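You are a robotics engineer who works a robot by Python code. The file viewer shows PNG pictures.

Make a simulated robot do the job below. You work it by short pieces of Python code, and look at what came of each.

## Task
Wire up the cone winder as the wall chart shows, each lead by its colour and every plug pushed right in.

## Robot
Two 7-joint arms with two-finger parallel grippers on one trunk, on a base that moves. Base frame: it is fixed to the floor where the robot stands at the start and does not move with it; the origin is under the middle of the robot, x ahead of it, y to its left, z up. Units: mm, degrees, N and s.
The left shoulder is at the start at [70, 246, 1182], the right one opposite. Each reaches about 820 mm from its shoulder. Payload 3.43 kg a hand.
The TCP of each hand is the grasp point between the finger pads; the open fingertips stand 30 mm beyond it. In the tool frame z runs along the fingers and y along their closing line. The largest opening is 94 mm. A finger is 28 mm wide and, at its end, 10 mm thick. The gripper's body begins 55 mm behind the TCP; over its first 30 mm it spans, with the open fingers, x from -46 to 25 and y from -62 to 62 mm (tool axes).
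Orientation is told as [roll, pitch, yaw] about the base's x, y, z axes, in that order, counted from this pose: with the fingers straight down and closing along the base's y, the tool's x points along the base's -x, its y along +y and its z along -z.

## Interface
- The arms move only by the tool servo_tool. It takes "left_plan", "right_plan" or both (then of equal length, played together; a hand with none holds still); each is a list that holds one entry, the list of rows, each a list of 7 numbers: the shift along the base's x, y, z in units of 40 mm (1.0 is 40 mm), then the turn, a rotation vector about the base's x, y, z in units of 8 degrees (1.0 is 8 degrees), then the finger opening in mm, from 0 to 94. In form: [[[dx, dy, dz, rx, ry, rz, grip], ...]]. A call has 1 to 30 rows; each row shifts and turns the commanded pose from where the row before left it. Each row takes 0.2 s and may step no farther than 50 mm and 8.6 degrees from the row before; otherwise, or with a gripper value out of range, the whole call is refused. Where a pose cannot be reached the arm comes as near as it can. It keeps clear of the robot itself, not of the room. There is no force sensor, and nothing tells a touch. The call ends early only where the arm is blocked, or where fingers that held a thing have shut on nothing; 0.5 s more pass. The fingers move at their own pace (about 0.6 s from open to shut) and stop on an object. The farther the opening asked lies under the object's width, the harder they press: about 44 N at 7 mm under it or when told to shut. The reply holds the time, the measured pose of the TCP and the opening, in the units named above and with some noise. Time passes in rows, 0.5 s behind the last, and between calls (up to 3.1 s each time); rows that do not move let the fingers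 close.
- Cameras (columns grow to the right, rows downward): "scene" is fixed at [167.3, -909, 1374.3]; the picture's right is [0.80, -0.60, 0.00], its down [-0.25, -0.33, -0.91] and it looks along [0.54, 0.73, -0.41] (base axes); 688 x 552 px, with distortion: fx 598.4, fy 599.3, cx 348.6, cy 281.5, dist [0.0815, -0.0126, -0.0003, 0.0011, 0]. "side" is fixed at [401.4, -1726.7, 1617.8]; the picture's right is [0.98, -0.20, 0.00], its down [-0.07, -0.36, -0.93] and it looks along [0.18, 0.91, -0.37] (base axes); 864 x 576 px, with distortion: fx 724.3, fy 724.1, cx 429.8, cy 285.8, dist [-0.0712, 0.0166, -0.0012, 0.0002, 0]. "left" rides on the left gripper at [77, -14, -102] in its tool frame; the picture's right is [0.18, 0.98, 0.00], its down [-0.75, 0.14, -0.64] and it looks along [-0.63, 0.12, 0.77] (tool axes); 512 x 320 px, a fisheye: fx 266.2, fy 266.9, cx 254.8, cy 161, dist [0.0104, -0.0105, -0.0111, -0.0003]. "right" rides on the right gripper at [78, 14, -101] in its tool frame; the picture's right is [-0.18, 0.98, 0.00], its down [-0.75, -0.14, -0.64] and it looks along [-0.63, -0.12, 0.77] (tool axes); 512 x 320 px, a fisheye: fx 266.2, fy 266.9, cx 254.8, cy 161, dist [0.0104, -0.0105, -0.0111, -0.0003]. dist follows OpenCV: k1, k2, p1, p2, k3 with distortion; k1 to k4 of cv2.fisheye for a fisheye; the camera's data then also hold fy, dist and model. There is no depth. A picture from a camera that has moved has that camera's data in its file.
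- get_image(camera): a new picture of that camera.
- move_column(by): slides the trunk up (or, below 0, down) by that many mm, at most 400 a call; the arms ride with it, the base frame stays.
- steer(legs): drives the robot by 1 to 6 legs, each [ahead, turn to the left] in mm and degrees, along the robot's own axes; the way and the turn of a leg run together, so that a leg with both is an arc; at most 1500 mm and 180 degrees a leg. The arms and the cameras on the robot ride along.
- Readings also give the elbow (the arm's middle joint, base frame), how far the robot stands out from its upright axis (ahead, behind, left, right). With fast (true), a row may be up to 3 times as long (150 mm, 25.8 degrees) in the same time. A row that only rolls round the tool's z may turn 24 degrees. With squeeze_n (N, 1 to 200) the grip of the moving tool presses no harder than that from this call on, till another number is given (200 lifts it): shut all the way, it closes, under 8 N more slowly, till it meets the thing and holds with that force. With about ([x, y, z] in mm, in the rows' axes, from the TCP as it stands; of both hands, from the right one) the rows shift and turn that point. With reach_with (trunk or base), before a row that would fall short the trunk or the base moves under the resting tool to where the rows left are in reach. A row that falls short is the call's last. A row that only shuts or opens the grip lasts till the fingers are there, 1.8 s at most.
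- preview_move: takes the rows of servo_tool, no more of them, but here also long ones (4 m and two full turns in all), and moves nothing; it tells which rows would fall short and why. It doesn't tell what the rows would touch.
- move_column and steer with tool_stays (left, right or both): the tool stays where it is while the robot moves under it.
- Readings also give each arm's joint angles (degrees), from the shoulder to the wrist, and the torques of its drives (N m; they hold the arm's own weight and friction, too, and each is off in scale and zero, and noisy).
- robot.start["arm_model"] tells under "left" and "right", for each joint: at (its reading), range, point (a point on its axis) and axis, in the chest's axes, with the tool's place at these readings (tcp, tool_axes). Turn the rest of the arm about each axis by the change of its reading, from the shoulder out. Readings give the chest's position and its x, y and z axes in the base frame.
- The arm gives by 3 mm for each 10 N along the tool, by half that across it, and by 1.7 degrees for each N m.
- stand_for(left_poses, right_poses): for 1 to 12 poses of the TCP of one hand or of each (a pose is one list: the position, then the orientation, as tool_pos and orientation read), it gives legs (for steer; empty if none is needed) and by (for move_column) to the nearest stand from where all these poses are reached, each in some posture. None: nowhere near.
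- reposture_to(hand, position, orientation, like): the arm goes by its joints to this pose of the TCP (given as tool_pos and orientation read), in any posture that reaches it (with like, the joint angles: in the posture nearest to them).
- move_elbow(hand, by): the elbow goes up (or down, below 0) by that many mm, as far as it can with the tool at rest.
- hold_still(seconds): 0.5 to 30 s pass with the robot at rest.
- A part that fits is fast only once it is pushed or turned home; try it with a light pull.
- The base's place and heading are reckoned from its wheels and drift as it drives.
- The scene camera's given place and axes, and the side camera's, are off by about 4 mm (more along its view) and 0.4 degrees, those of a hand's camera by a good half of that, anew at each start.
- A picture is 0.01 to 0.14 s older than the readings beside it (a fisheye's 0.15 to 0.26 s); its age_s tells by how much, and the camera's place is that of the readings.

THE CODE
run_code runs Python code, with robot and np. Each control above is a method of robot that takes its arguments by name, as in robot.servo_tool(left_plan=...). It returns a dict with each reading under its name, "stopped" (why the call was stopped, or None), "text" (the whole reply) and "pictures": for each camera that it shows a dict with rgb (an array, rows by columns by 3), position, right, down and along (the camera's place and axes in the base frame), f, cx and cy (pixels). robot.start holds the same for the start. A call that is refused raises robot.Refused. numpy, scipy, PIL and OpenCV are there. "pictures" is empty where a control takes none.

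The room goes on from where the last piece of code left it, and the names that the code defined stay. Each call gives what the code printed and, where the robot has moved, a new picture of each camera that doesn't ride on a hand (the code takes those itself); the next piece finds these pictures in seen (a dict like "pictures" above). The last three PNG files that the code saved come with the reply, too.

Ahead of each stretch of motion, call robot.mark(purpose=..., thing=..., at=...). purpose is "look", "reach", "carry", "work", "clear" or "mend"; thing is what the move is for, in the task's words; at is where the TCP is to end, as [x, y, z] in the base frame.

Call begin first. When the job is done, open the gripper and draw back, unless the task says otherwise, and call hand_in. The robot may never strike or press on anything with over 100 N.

Request:
begin()

```text
The code runs in /workdir/runs/start0.
clock: 0.0
left_tool_pos: [337.8, 123.0, 1137.0]
left_orientation: [-0.1, 0.0, 0.0]
left_opening: 94.1
left_joint angles: [145.6, 44.7, 63.6, 128.3, 99.6, 97.5, -138.5]
left_joint torques: [7.46, -0.96, 5.97, -4.14, -0.06, -0.06, 0.02]
left_elbow: [209.0, 431.2, 1358.2]
right_tool_pos: [374.6, -199.8, 1213.7]
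right_orientation: [0.0, 0.0, -0.1]
right_opening: 94.0
right_joint angles: [167.3, 45.8, 43.7, 116.8, -6.7, -107.9, 83.4]
right_joint torques: [8.36, -3.58, 4.76, -6.17, 0.04, 0.02, -0.02]
right_elbow: [138.4, -439.5, 1389.0]
trunk travel left (down, up): [-762.0, 78.0]
robot x, y, heading: [-0.2, 1.6, 0.1]
stands out: [428.0, 272.0, 505.0, 518.0]
chest position: [0.4, -0.1, 1181.3]
chest axes: [[1.0, 0.0, -0.0001], [0.0, 1.0, 0.0], [0.0001, 0.0, 1.0]]
at 0 s; pictures: scene, side
```

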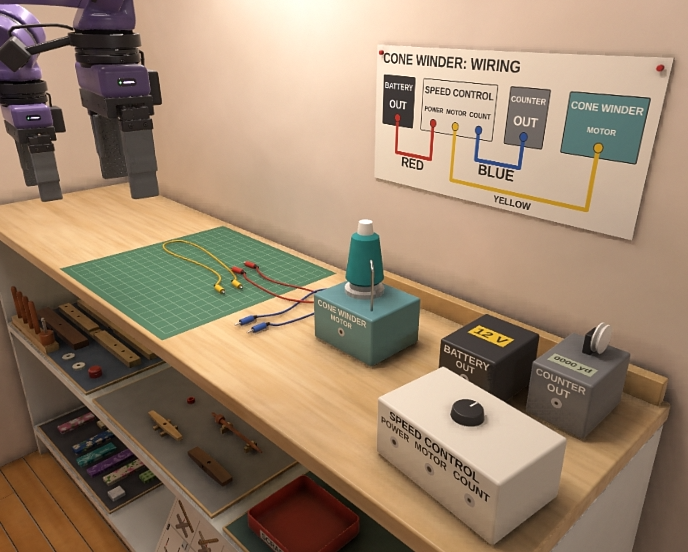

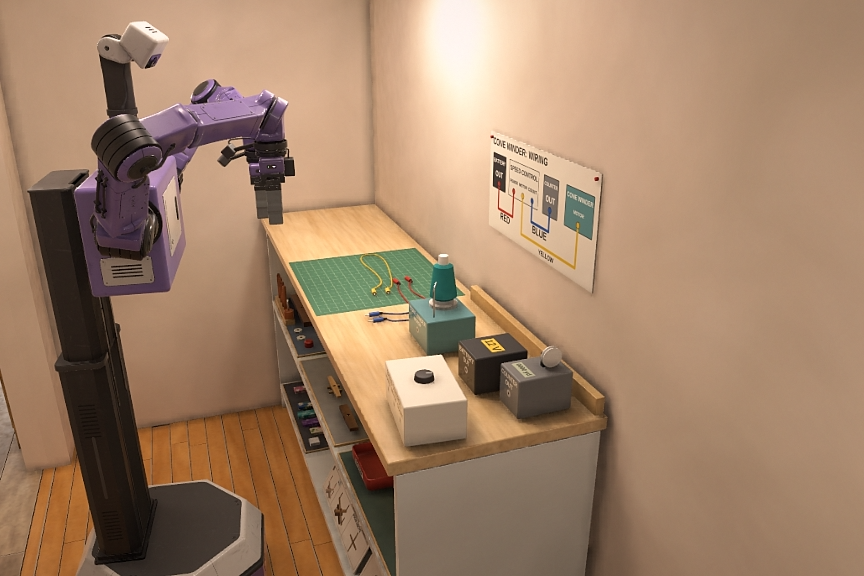

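```python
import numpy as np, cv2
from PIL import Image
print(robot.start.keys())
print(robot.start['arm_model'])
P={}
for c in ['scene','side','left','right']:
    r=robot.get_image(camera=c)
    p=r['pictures'][c]; P[c]=p
    print(c,{k:v for k,v in p.items() if k!='rgb'})
def up(p,box,s,name):
    im=Image.fromarray(p['rgb']).crop(box); im=im.resize((im.width*s,im.height*s),Image.LANCZOS); im.save(name)
up(P['scene'],(140,200,440,380),4,'a.png')
up(P['scene'],(360,290,680,550),4,'b.png')
Image.fromarray(np.vstack([P['left']['rgb'],P['right']['rgb']])).resize((1024,1280)).save('c.png')
print([m for m in dir(robot) if not m.startswith('_')])
```

```text
dict_keys(['stopped', 'text', 'clock', 'left_tool_pos', 'left_orientation', 'left_opening', 'left_joint angles', 'left_joint torques', 'left_elbow', 'right_tool_pos', 'right_orientation', 'right_opening', 'right_joint angles', 'right_joint torques', 'right_elbow', 'trunk travel left (down, up)', 'robot x, y, heading', 'stands out', 'chest position', 'chest axes', 'pictures', 'arm_model'])
{'left': {'at': [145.57, 44.75, 63.63, 128.3, 99.63, 97.53, -138.5], 'range': [[-66.0, 170.0], [-23.0, 147.0], [-147.0, 147.0], [2.0, 144.0], [-164.0, 164.0], [-164.0, 164.0], [-172.0, 172.0]], 'point': [[69.9, 177.1, 0.1], [69.9, 246.3, 0.1], [104.8, 307.5, 51.0], [207.6, 431.3, 177.7], [264.3, 335.8, 180.0], [336.8, 123.0, 145.5], [336.8, 123.0, 90.5]], 'axis': [[0.0, -1.0, 0.0], [-0.8248, 0.0, 0.5654], [-0.4016, -0.704, -0.5858], [0.5622, 0.3154, -0.7645], [-0.3185, 0.9357, 0.1519], [0.5737, 0.6486, 0.5002], [0.0, 0.0001, 1.0]], 'slides': [False, False, False, False, False, False, False], 'tcp': [336.8, 123.0, -44.5], 'tool_axes': [[-1.0, -0.0001, 0.0], [-0.0001, 1.0, 0.0], [0.0, -0.0001, -1.0]]}, 'right': {'at': [167.26, 45.79, 43.69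, 116.83, -6.66, -107.93, 83.37], 'range': [[-66.0, 170.0], [-23.0, 147.0], [-147.0, 147.0], [2.0, 144.0], [-164.0, 164.0], [-164.0, 164.0], [-172.0, 172.0]], 'point': [[69.9, -177.0, 0.1], [69.9, -246.2, 0.1], [83.2, -308.5, 59.2], [138.5, -439.5, 206.6], [223.9, -371.4, 227.0], [373.4, -200.0, 222.8], [373.5, -200.0, 167.8]], 'axis': [[0.0, -1.0, 0.0], [0.9754, 0.0, -0.2205], [0.1537, -0.7167, 0.6802], [-0.5595, 0.5043, 0.6578], [0.6574, 0.7533, -0.0183], [0.8607, -0.0993, -0.4993], [0.001, 0.0005, -1.0]], 'slides': [False, False, False, False, False, False, False], 'tcp': [373.6, -200.0, 32.8], 'tool_axes': [[-1.0, -0.0004, -0.001], [-0.0004, 1.0, 0.0005], [0.001, 0.0005, -1.0]]}}
scene {'position': array([ 167.3, -909. , 1374.3]), 'right': array([ 0.8019, -0.5975,  0.    ]), 'down': array([-0.2478, -0.3326, -0.9099]), 'along': array([ 0.5437,  0.7296, -0.4148]), 'f': 598.4, 'cx': 348.6, 'cy': 281.5, 'fy': 599.3, 'dist': array([ 0.0815, -0.0126, -0.0003,  0.0011,  0.    ]), 'model': 'radial', 'age_s': 0.066}
side {'position': array([  401.4, -1726.7,  1617.8]), 'right': array([ 0.9805, -0.1967,  0.    ]), 'down': array([-0.0727, -0.3623, -0.9292]), 'along': array([ 0.1827,  0.9111, -0.3695]), 'f': 724.3, 'cx': 429.8, 'cy': 285.8, 'fy': 724.1, 'dist': array([-0.0712,  0.0166, -0.0012,  0.0002,  0.    ]), 'model': 'radial', 'age_s': 0.072}
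left {'position': array([ 259.3,  108. , 1238.8]), 'right': array([-1.838e-01,  9.830e-01,  4.000e-04]), 'down': array([0.7542, 0.1407, 0.6415]), 'along': array([ 0.6305,  0.1182, -0.7672]), 'f': 266.2, 'cx': 254.8, 'cy': 161.0, 'fy': 266.9, 'dist': array([ 0.0104, -0.0105, -0.0111, -0.0003]), 'model': 'fisheye', 'age_s': 0.17}
right {'position': array([ 295.6, -185.9, 1316. ]), 'right': array([0.1823, 0.9833, 0.0028]), 'down': array([ 0.7529, -0.1414,  0.6427]), 'along': array([ 0.6323, -0.1151, -0.7661]), 'f': 266.2, 'cx': 254.8, 'cy': 161.0, 'fy': 266.9, 'dist': array([ 0.0104, -0.0105, -0.0111, -0.0003]), 'model': 'fisheye', 'age_s': 0.227}
['Refused', 'start']
at 0 s; pictures: a.png, b.png, c.png
```

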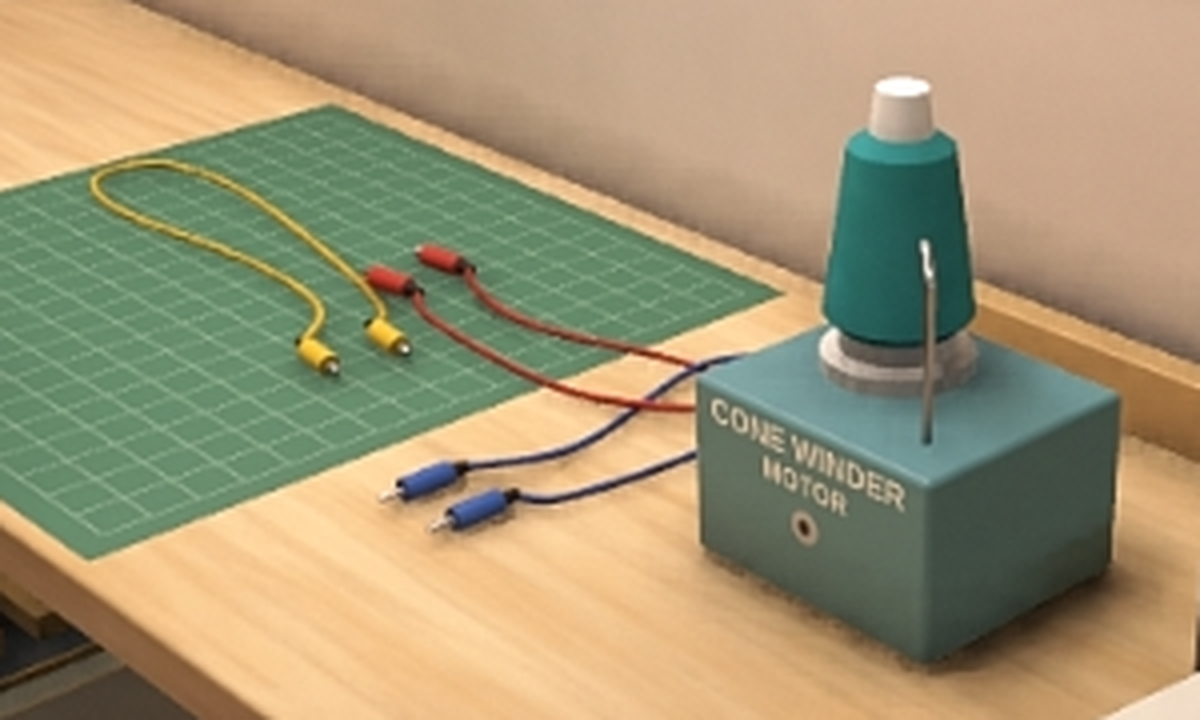

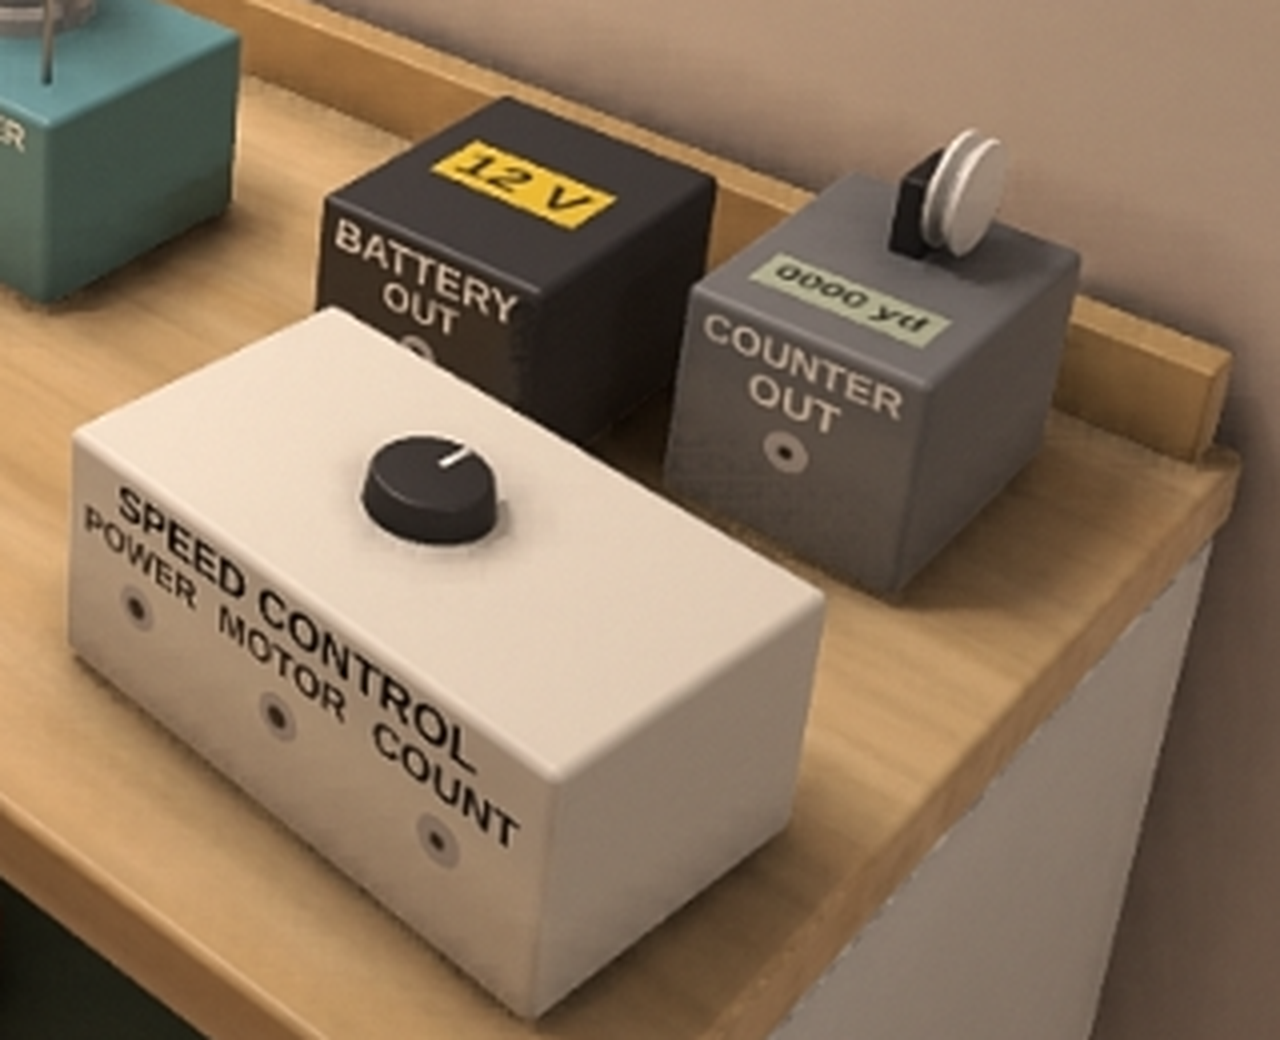

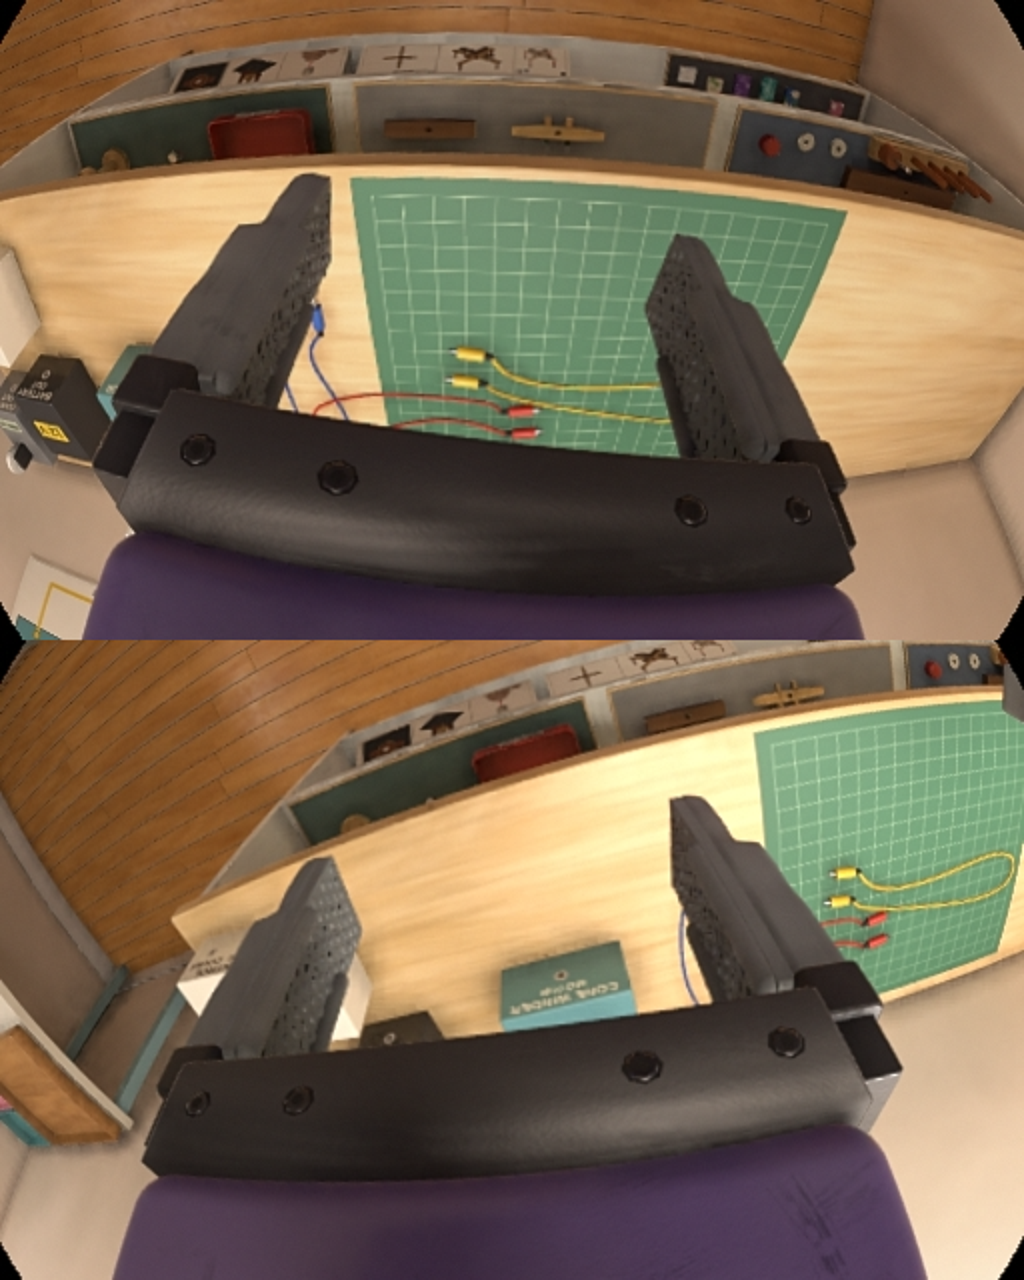

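```python
from scipy.spatial.transform import Rotation as Rot
from PIL import ImageDraw
def camR(p):
    R=np.array([p['right'],p['down'],p['along']],float)
    u,s,vt=np.linalg.svd(R); return u@vt
def K(p): return np.array([[p['f'],0,p['cx']],[0,p['fy'],p['cy']],[0,0,1.]])
def ray(p,uv):
    uv=np.array(uv,float).reshape(-1,1,2)
    if p['model']=='fisheye':
        x=(uv[0,0,0]-p['cx'])/p['f']; y=(uv[0,0,1]-p['cy'])/p['fy']; td=np.hypot(x,y); th=td; k=p['dist']
        for _ in range(20): th=td/(1+k[0]*th**2+k[1]*th**4+k[2]*th**6+k[3]*th**8)
        d=np.array([np.sin(th)*x/max(td,1e-9),np.sin(th)*y/max(td,1e-9),np.cos(th)])
    else:
        n=cv2.undistortPoints(uv,K(p),np.array(p['dist'],float))[0,0]; d=np.array([n[0],n[1],1.])
    d=camR(p).T@d; return np.array(p['position'],float), d/np.linalg.norm(d)
def proj(p,X):
    X=np.array(X,float).reshape(-1,3); Xc=(X-p['position'])@camR(p).T
    if p['model']=='fisheye':
        r=np.hypot(Xc[:,0],Xc[:,1]); th=np.arctan2(r,Xc[:,2]); k=p['dist']
        td=th*(1+k[0]*th**2+k[1]*th**4+k[2]*th**6+k[3]*th**8)
        uv=np.c_[p['f']*td*Xc[:,0]/np.maximum(r,1e-9)+p['cx'],p['fy']*td*Xc[:,1]/np.maximum(r,1e-9)+p['cy']]
    else:
        uv=cv2.projectPoints(Xc,np.zeros(3),np.zeros(3),K(p),np.array(p['dist'],float))[0].reshape(-1,2)
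    return uv
def tri(obs):
    A=np.zeros((3,3));b=np.zeros(3);rs=[]
    for p,uv in obs:
        o,d=ray(p,uv);M=np.eye(3)-np.outer(d,d);A+=M;b+=M@o;rs.append((o,M))
    X=np.linalg.solve(A,b); return X.round(1),[round(float(np.linalg.norm(M@(X-o))),1) for o,M in rs]
def onz(p,uv,z):
    o,d=ray(p,uv); return (o+d*(z-o[2])/d[2]).round(1)
def crop(p,box,s,name=None,pts=None,step=10):
    rgb=p['rgb'] if isinstance(p,dict) else p
    im=Image.fromarray(np.clip(rgb,0,255).astype(np.uint8)).crop(box); im=im.resize((im.width*s,im.height*s),Image.BICUBIC)
    d=ImageDraw.Draw(im)
    for u in range((box[0]//step+1)*step,box[2],step):
        x=(u-box[0]+.5)*s; d.line([x,0,x,6],fill=(255,0,255)); d.text((x-8,7),str(u),fill=(255,0,255))
    for v in range((box[1]//step+1)*step,box[3],step):
        y=(v-box[1]+.5)*s; d.line([0,y,6,y],fill=(255,0,255)); d.text((8,y-5),str(v),fill=(255,0,255))
    if pts is not None:
        for u,v in pts:
            x=(u-box[0]+.5)*s;y=(v-box[1]+.5)*s; d.line([x-5,y,x+5,y],fill=(0,255,0)); d.line([x,y-5,x,y+5],fill=(0,255,0))
    if name: im.save(name)
    return im
def avg(cam,n=6):
    ps=[robot.get_image(camera=cam)['pictures'][cam] for _ in range(n)]
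    p=dict(ps[0]); p['rgb']=np.mean([q['rgb'].astype(float) for q in ps],0).round().astype(np.uint8)
    for k in ['position','right','down','along']: p[k]=np.mean([q[k] for q in ps],0)
    return p
for c in P: P[c]=avg(c)
crop(P['side'],(350,240,490,360),8,'a.png')
crop(P['side'],(370,320,620,490),5,'b.png')
crop(P['scene'],(365,35,685,245),4,'c.png',step=20)
```

```text
at 0 s; pictures: a.png, b.png, c.png
```

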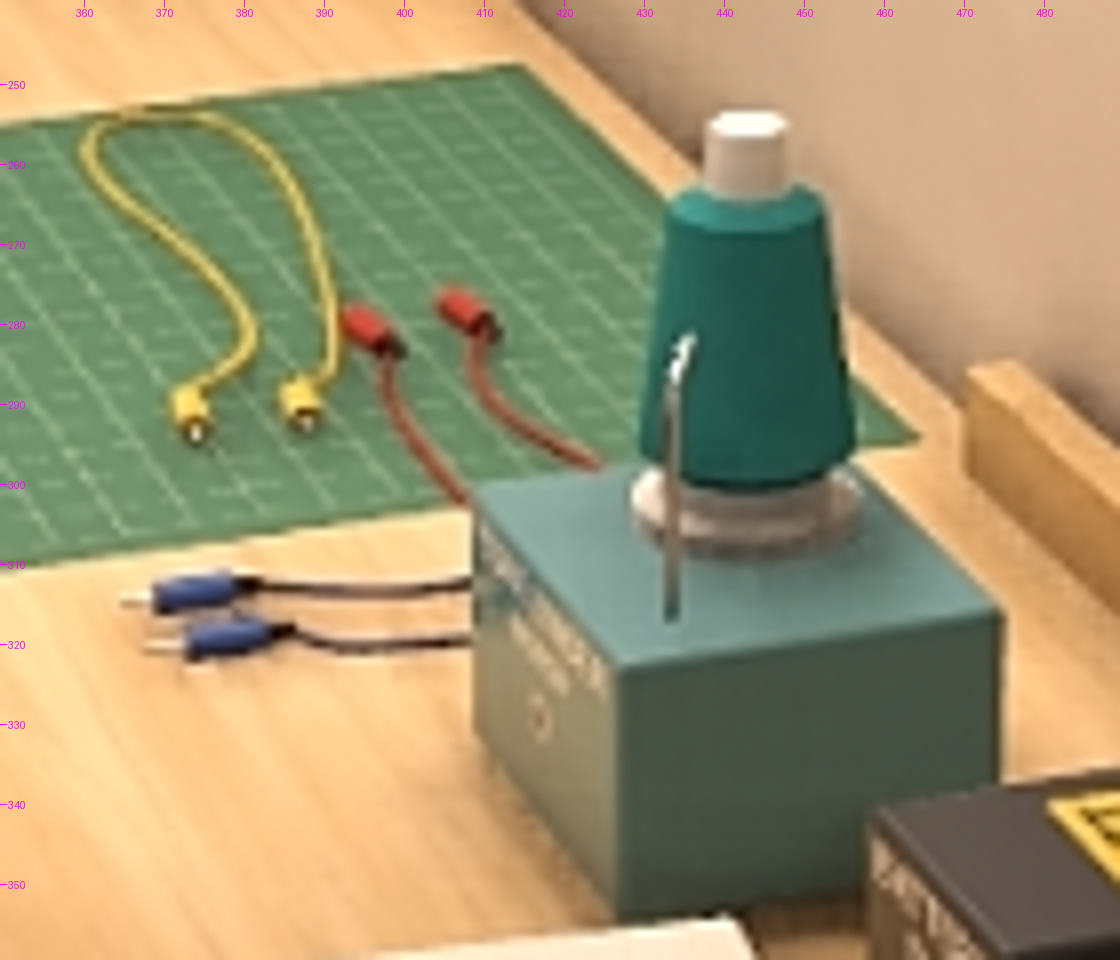

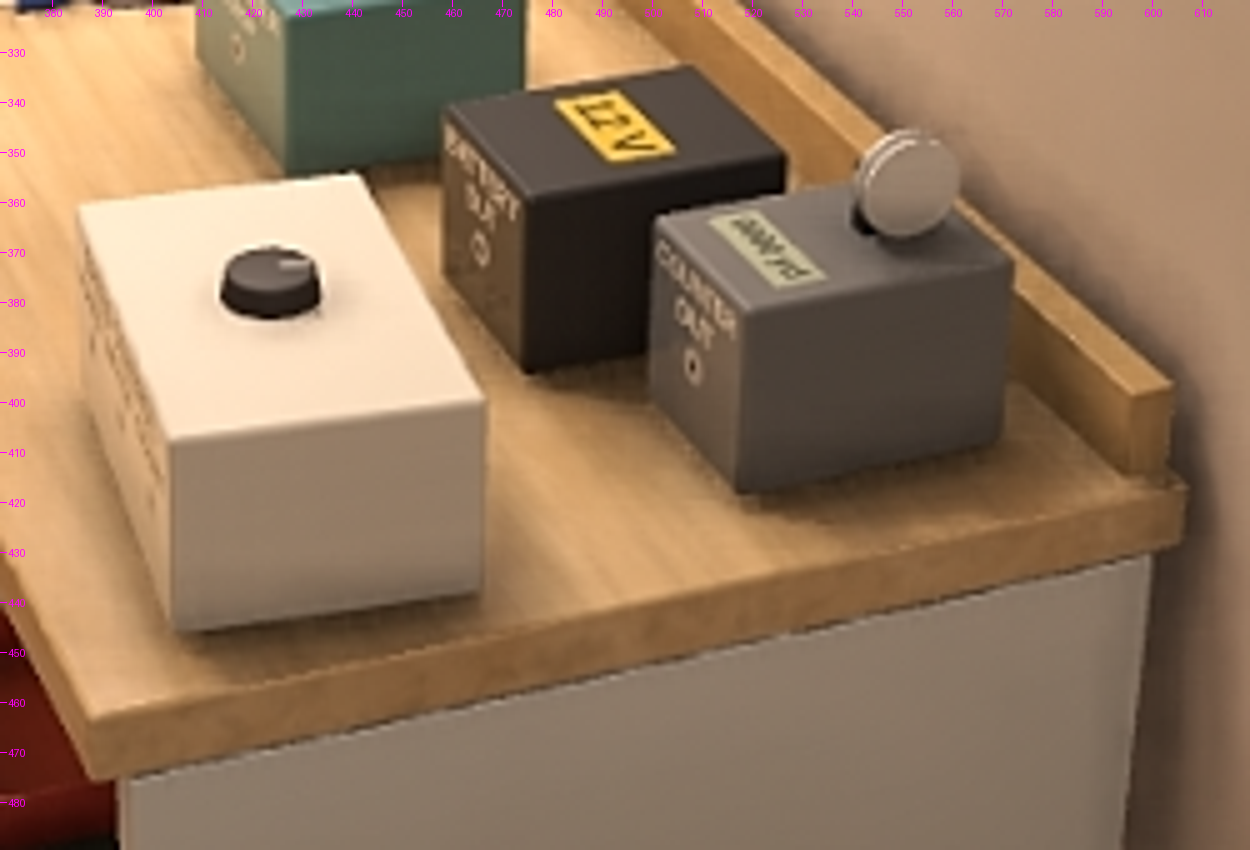

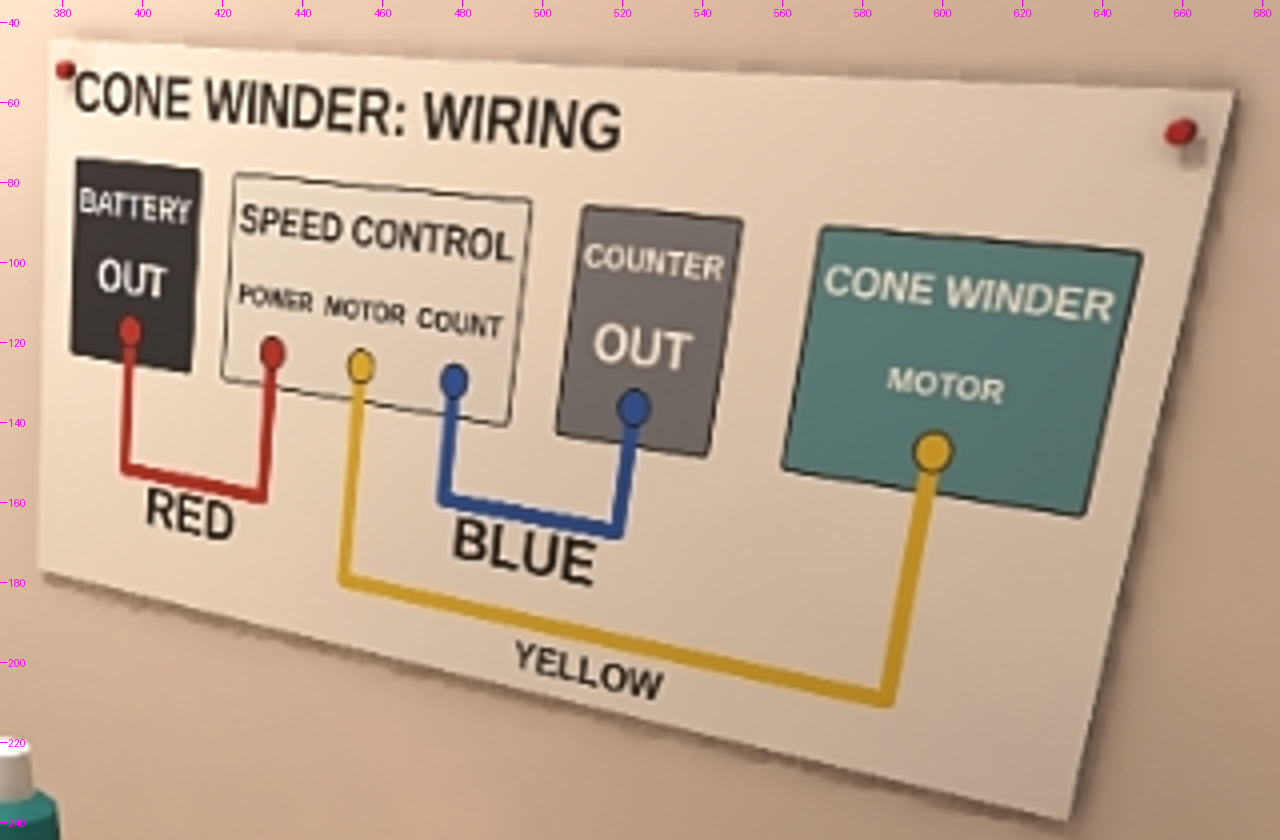

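```python
crop(P['scene'],(200,245,430,375),6,'a.png')
crop(P['scene'],(370,305,640,552),5,'b.png')
a=crop(P['left'],(130,135,290,225),8)
b=crop(P['right'],(240,90,480,200),5)
im=Image.new('RGB',(1280,1270));im.paste(a,(0,0));im.paste(b,(0,720));im.save('c.png')
```

```text
at 0 s; pictures: a.png, b.png, c.png
```

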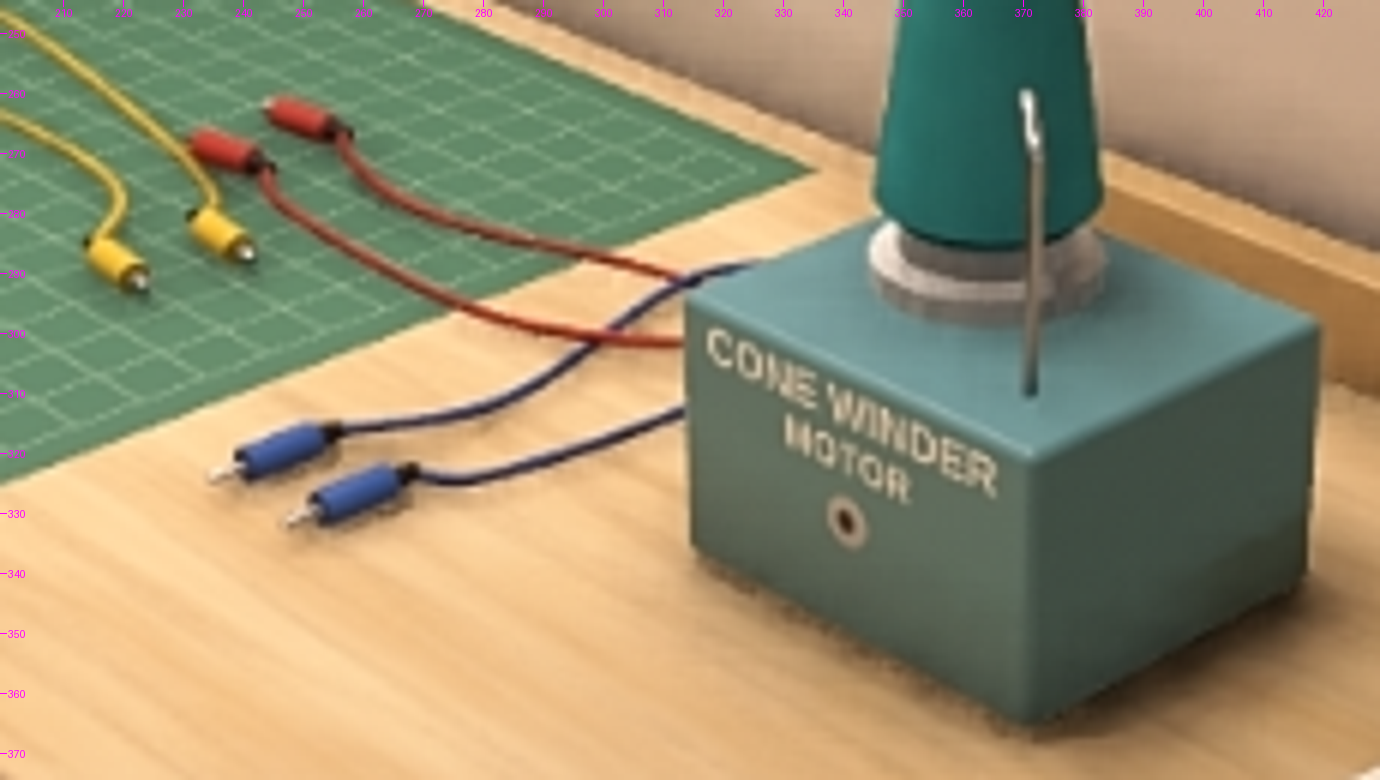

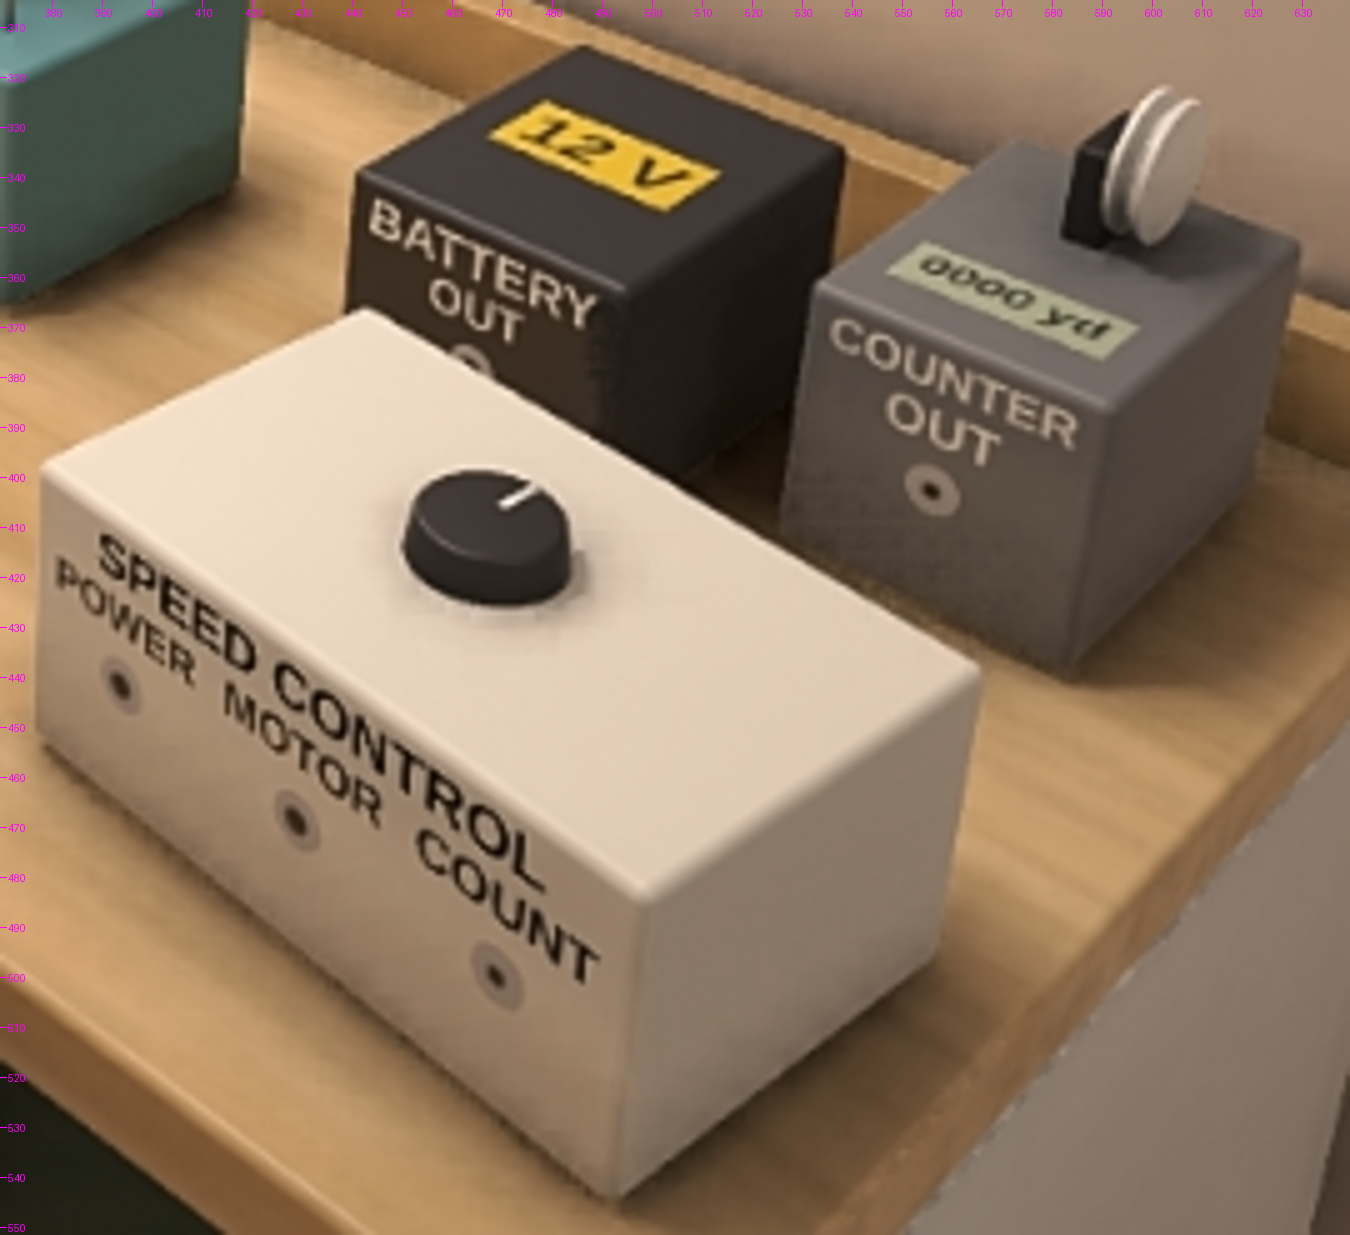

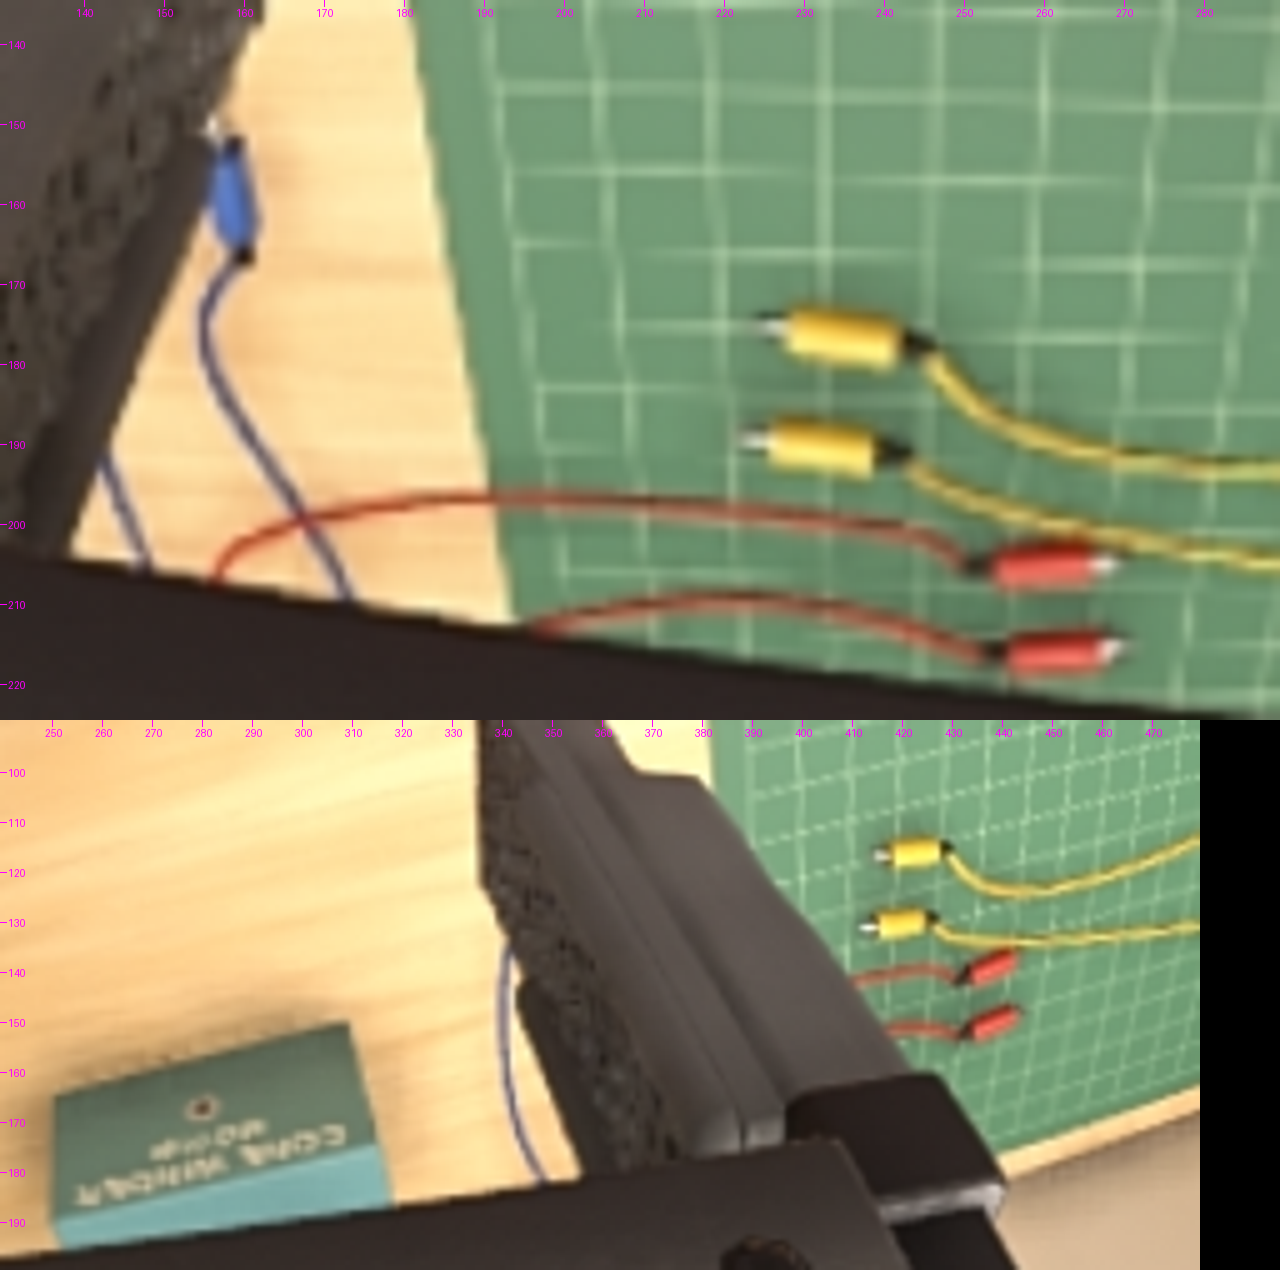

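```python
def cv(box,s,oy=0): return lambda x,y:(x/s+box[0]-.5,(y-oy)/s+box[1]-.5)
A=cv((200,245),6);B=cv((370,305),5);C=cv((350,240),8);D=cv((370,320),5);L=cv((130,135),8);Rr=cv((240,90),5,720)
sc,sd,lf,rt=P['scene'],P['side'],P['left'],P['right']
OBS={
'w_sock':[(sc,A(846,521)),(sd,C(540,718)),(rt,Rr(203,1108))],
'w_ftl':[(sc,A(686,293)),(sd,C(473,488)),(rt,Rr(379,1146))],
'w_ftr':[(sc,A(1031,460)),(sd,C(622,669)),(rt,Rr(53,1220))],
'w_btr':[(sc,A(1321,322)),(sd,C(1002,608))],
'w_fbr':[(sc,A(1028,725)),(sd,C(620,922)),(rt,Rr(54,1096))],
'w_fbl':[(sc,A(692,545)),(sd,C(474,735)),(rt,Rr(349,1020))],
'w_top':[(sd,C(748,124)),(sc,(365.5,222.3))],
'mat_br':[(sc,A(820,171)),(sd,C(922,437))],
's_ftl':[(sc,B(40,468)),(sd,D(77,207))],
's_ftr':[(sc,B(645,898)),(sd,D(171,441))],
's_btr':[(sc,B(983,668)),(sd,D(487,400))],
's_btl':[(sc,B(366,307)),(sd,D(357,173))],
's_fbr':[(sc,B(617,1198)),(sd,D(174,632))],
's_bbr':[(sc,B(937,958)),(sd,D(482,592))],
'b_ftl':[(sc,B(357,173)),(sd,D(443,106))],
'b_ftr':[(sc,B(622,290)),(sd,D(526,197))],
'b_btr':[(sc,B(847,148)),(sd,D(787,153))],
'b_btl':[(sc,B(583,44)),(sd,D(690,65))],
'b_sock':[(sc,B(468,371)),(sd,D(481,250))],
'c_ftl':[(sc,B(814,288)),(sd,D(655,218))],
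'c_ftr':[(sc,B(1110,411)),(sd,D(748,312))],
'c_btr':[(sc,B(1302,243)),(sd,D(1014,260))],
'c_fbr':[(sc,B(1068,672)),(sd,D(740,494))],
'c_sock':[(sc,B(931,490)),(sd,D(693,367))],
'y1':[(sc,A(115,262)),(sd,C(191,408)),(lf,L(845,336)),(rt,Rr(914,852))],
'y2':[(sc,A(220,233)),(sd,C(301,399)),(lf,L(821,447)),(rt,Rr(901,923))],
'r1':[(sc,A(222,150)),(sd,C(367,328)),(lf,L(1043,566)),(rt,Rr(992,967))],
'r2':[(sc,A(300,118)),(sd,C(463,310)),(lf,L(1052,651)),(rt,Rr(995,1023))],
'b1':[(sc,A(281,450)),(sd,C(194,593)),(lf,L(232,198))],
'b2':[(sc,A(357,494)),(sd,C(228,638))],
'b1tip':[(sc,A(210,477)),(sd,C(121,602))],
'b2tip':[(sc,A(286,522)),(sd,C(146,648))],
'b1end':[(sc,A(340,429)),(sd,C(260,584))],
'b2end':[(sc,A(417,470)),(sd,C(293,629))],
}
T={}
for k,o in OBS.items():
    T[k],e=tri(o); print(k,T[k],e)
```

```text
w_sock [ 676.8 -200.4  887.9] [2.5, 2.6, 0.9]
w_ftl [ 669.7 -131.7  933.6] [3.1, 2.9, 1.1]
w_ftr [ 687.9 -267.7  932.5] [2.4, 3.1, 1.4]
w_btr [ 800.6 -257.8  936.9] [3.3, 3.3]
w_fbr [ 687.5 -268.4  853. ] [3.0, 3.0, 0.9]
w_fbl [ 669.6 -131.   851.1] [3.2, 2.6, 1.1]
w_top [ 741.8 -183.4 1062. ] [3.7, 3.7]
mat_br [858.   63.2 855.4] [3.9, 3.9]
s_ftl [ 567.4 -432.7  934.5] [2.4, 2.4]
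s_ftr [ 574.8 -617.7  933.9] [2.8, 2.8]
s_btr [ 692.3 -613.9  934.1] [3.5, 3.5]
s_btl [ 684.  -429.   935.9] [2.8, 2.8]
s_fbr [ 574.3 -619.9  854.4] [2.5, 2.5]
s_bbr [ 691.4 -615.3  852.1] [3.8, 3.8]
b_ftl [ 733.  -376.1  936.2] [3.0, 3.0]
b_ftr [ 746.6 -463.6  935.7] [3.0, 3.0]
b_btr [ 862.3 -448.8  935.6] [4.0, 4.0]
b_btl [ 847.5 -360.3  936.9] [3.4, 3.4]
b_sock [ 739.8 -418.4  888.2] [3.2, 3.2]
c_ftl [ 792.6 -491.1  934.5] [4.0, 4.0]
c_ftr [ 805.7 -571.4  934.1] [4.0, 4.0]
c_btr [ 920.3 -554.8  934.8] [4.3, 4.3]
c_fbr [ 805.3 -573.6  853.9] [4.5, 4.5]
c_sock [ 798.1 -531.4  888.7] [3.5, 3.5]
y1 [615.  137.3 858.6] [3.8, 1.6, 2.5, 3.7]
y2 [653.7 136.7 859.3] [4.1, 1.4, 3.0, 4.3]
r1 [687.7 201.1 859.5] [4.1, 1.1, 3.3, 3.6]
r2 [724.5 211.9 859.5] [4.6, 1.0, 3.2, 4.9]
b1 [598.  -17.5 857.9] [2.9, 1.8, 3.2]
b2 [601.3 -59.2 858.7] [1.9, 1.9]
b1tip [571.4 -23.1 858.3] [1.7, 1.7]
b2tip [574.5 -65.6 860.8] [1.6, 1.6]
b1end [617.  -20.1 859.1] [1.9, 1.9]
b2end [622.3 -58.1 859.5] [1.9, 1.9]
at 0 s; pictures: none, as the robot has not moved
```

```python
def topview(p,z,xr=(400,1000),yr=(-750,550),s=1.0,name=None,grid=100):
    xs=np.arange(xr[1],xr[0],-1/s); ys=np.arange(yr[1],yr[0],-1/s)
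    Y,X=np.meshgrid(ys,xs); uv=proj(p,np.c_[X.ravel(),Y.ravel(),np.full(X.size,z)]).astype(np.float32)
    im=cv2.remap(p['rgb'],uv[:,0].reshape(X.shape),uv[:,1].reshape(X.shape),cv2.INTER_CUBIC)
    im=Image.fromarray(im);d=ImageDraw.Draw(im)
    for x in range(int(np.ceil(xr[0]/grid))*grid,int(xr[1]),grid):
        d.text((2,(xr[1]-x)*s-5),str(x),fill=(255,0,255))
        for y in range(int(np.ceil(yr[0]/grid))*grid,int(yr[1]),grid):
            u,v=(yr[1]-y)*s,(xr[1]-x)*s; d.line([u-3,v,u+3,v],fill=(255,0,255));d.line([u,v-3,u,v+3],fill=(255,0,255))
            d.text((u-10,2),str(y),fill=(255,0,255))
    if name: im.save(name)
    return im
def stack(ims,name,horiz=False):
    if horiz:
        im=Image.new('RGB',(sum(i.width for i in ims),max(i.height for i in ims)));o=0
        for i in ims: im.paste(i,(o,0));o+=i.width
    else:
        im=Image.new('RGB',(max(i.width for i in ims),sum(i.height for i in ims)));o=0
        for i in ims: im.paste(i,(0,o));o+=i.height
    im.save(name)
stack([topview(sc,853,xr=(350,1000)),topview(sd,853,xr=(350,1000))],'a.png')
crop(sc,(280,275,340,320),16,'b.png')
crop(sd,(20,380,420,576),3,'c.png',step=20,pts=proj(sd,[[x,y,z] for x,y in [(0,0),(272,0),(0,272),(250,150),(250,-150)] for z in (250,300)]))
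for z in (200,250,300,350): print(z,[onz(sd,uv,z) for uv in [(207,480),(261,512),(262,556),(150,487),(80,550)]])
print(onz(sd,(283,407),0),onz(sd,(330,570),0))
```

```text
200 [array([ 76.7, 265.1, 200. ]), array([248.7,  74.8, 200. ]), array([ 253.4, -115.4,  200. ]), array([-98.7, 259.6, 200. ]), array([-251.8,   -3.6,  200. ])]
250 [array([ 88.2, 194.8, 250. ]), array([254.1,  11.3, 250. ]), array([ 258.6, -172.2,  250. ]), array([-81. , 189.5, 250. ]), array([-228.8,  -64.4,  250. ])]
300 [array([ 99.6, 124.6, 300. ]), array([259.5, -52.2, 300. ]), array([ 263.8, -229.1,  300. ]), array([-63.4, 119.5, 300. ]), array([-205.7, -125.2,  300. ])]
350 [array([111.1,  54.3, 350. ]), array([ 264.8, -115.8,  350. ]), array([ 269. , -285.9,  350. ]), array([-45.8,  49.4, 350. ]), array([-182.7, -185.9,  350. ])]
[ 311.2 1011.3    0. ] [438.3  11.7  -0. ]
at 0 s; pictures: a.png, b.png, c.png
```

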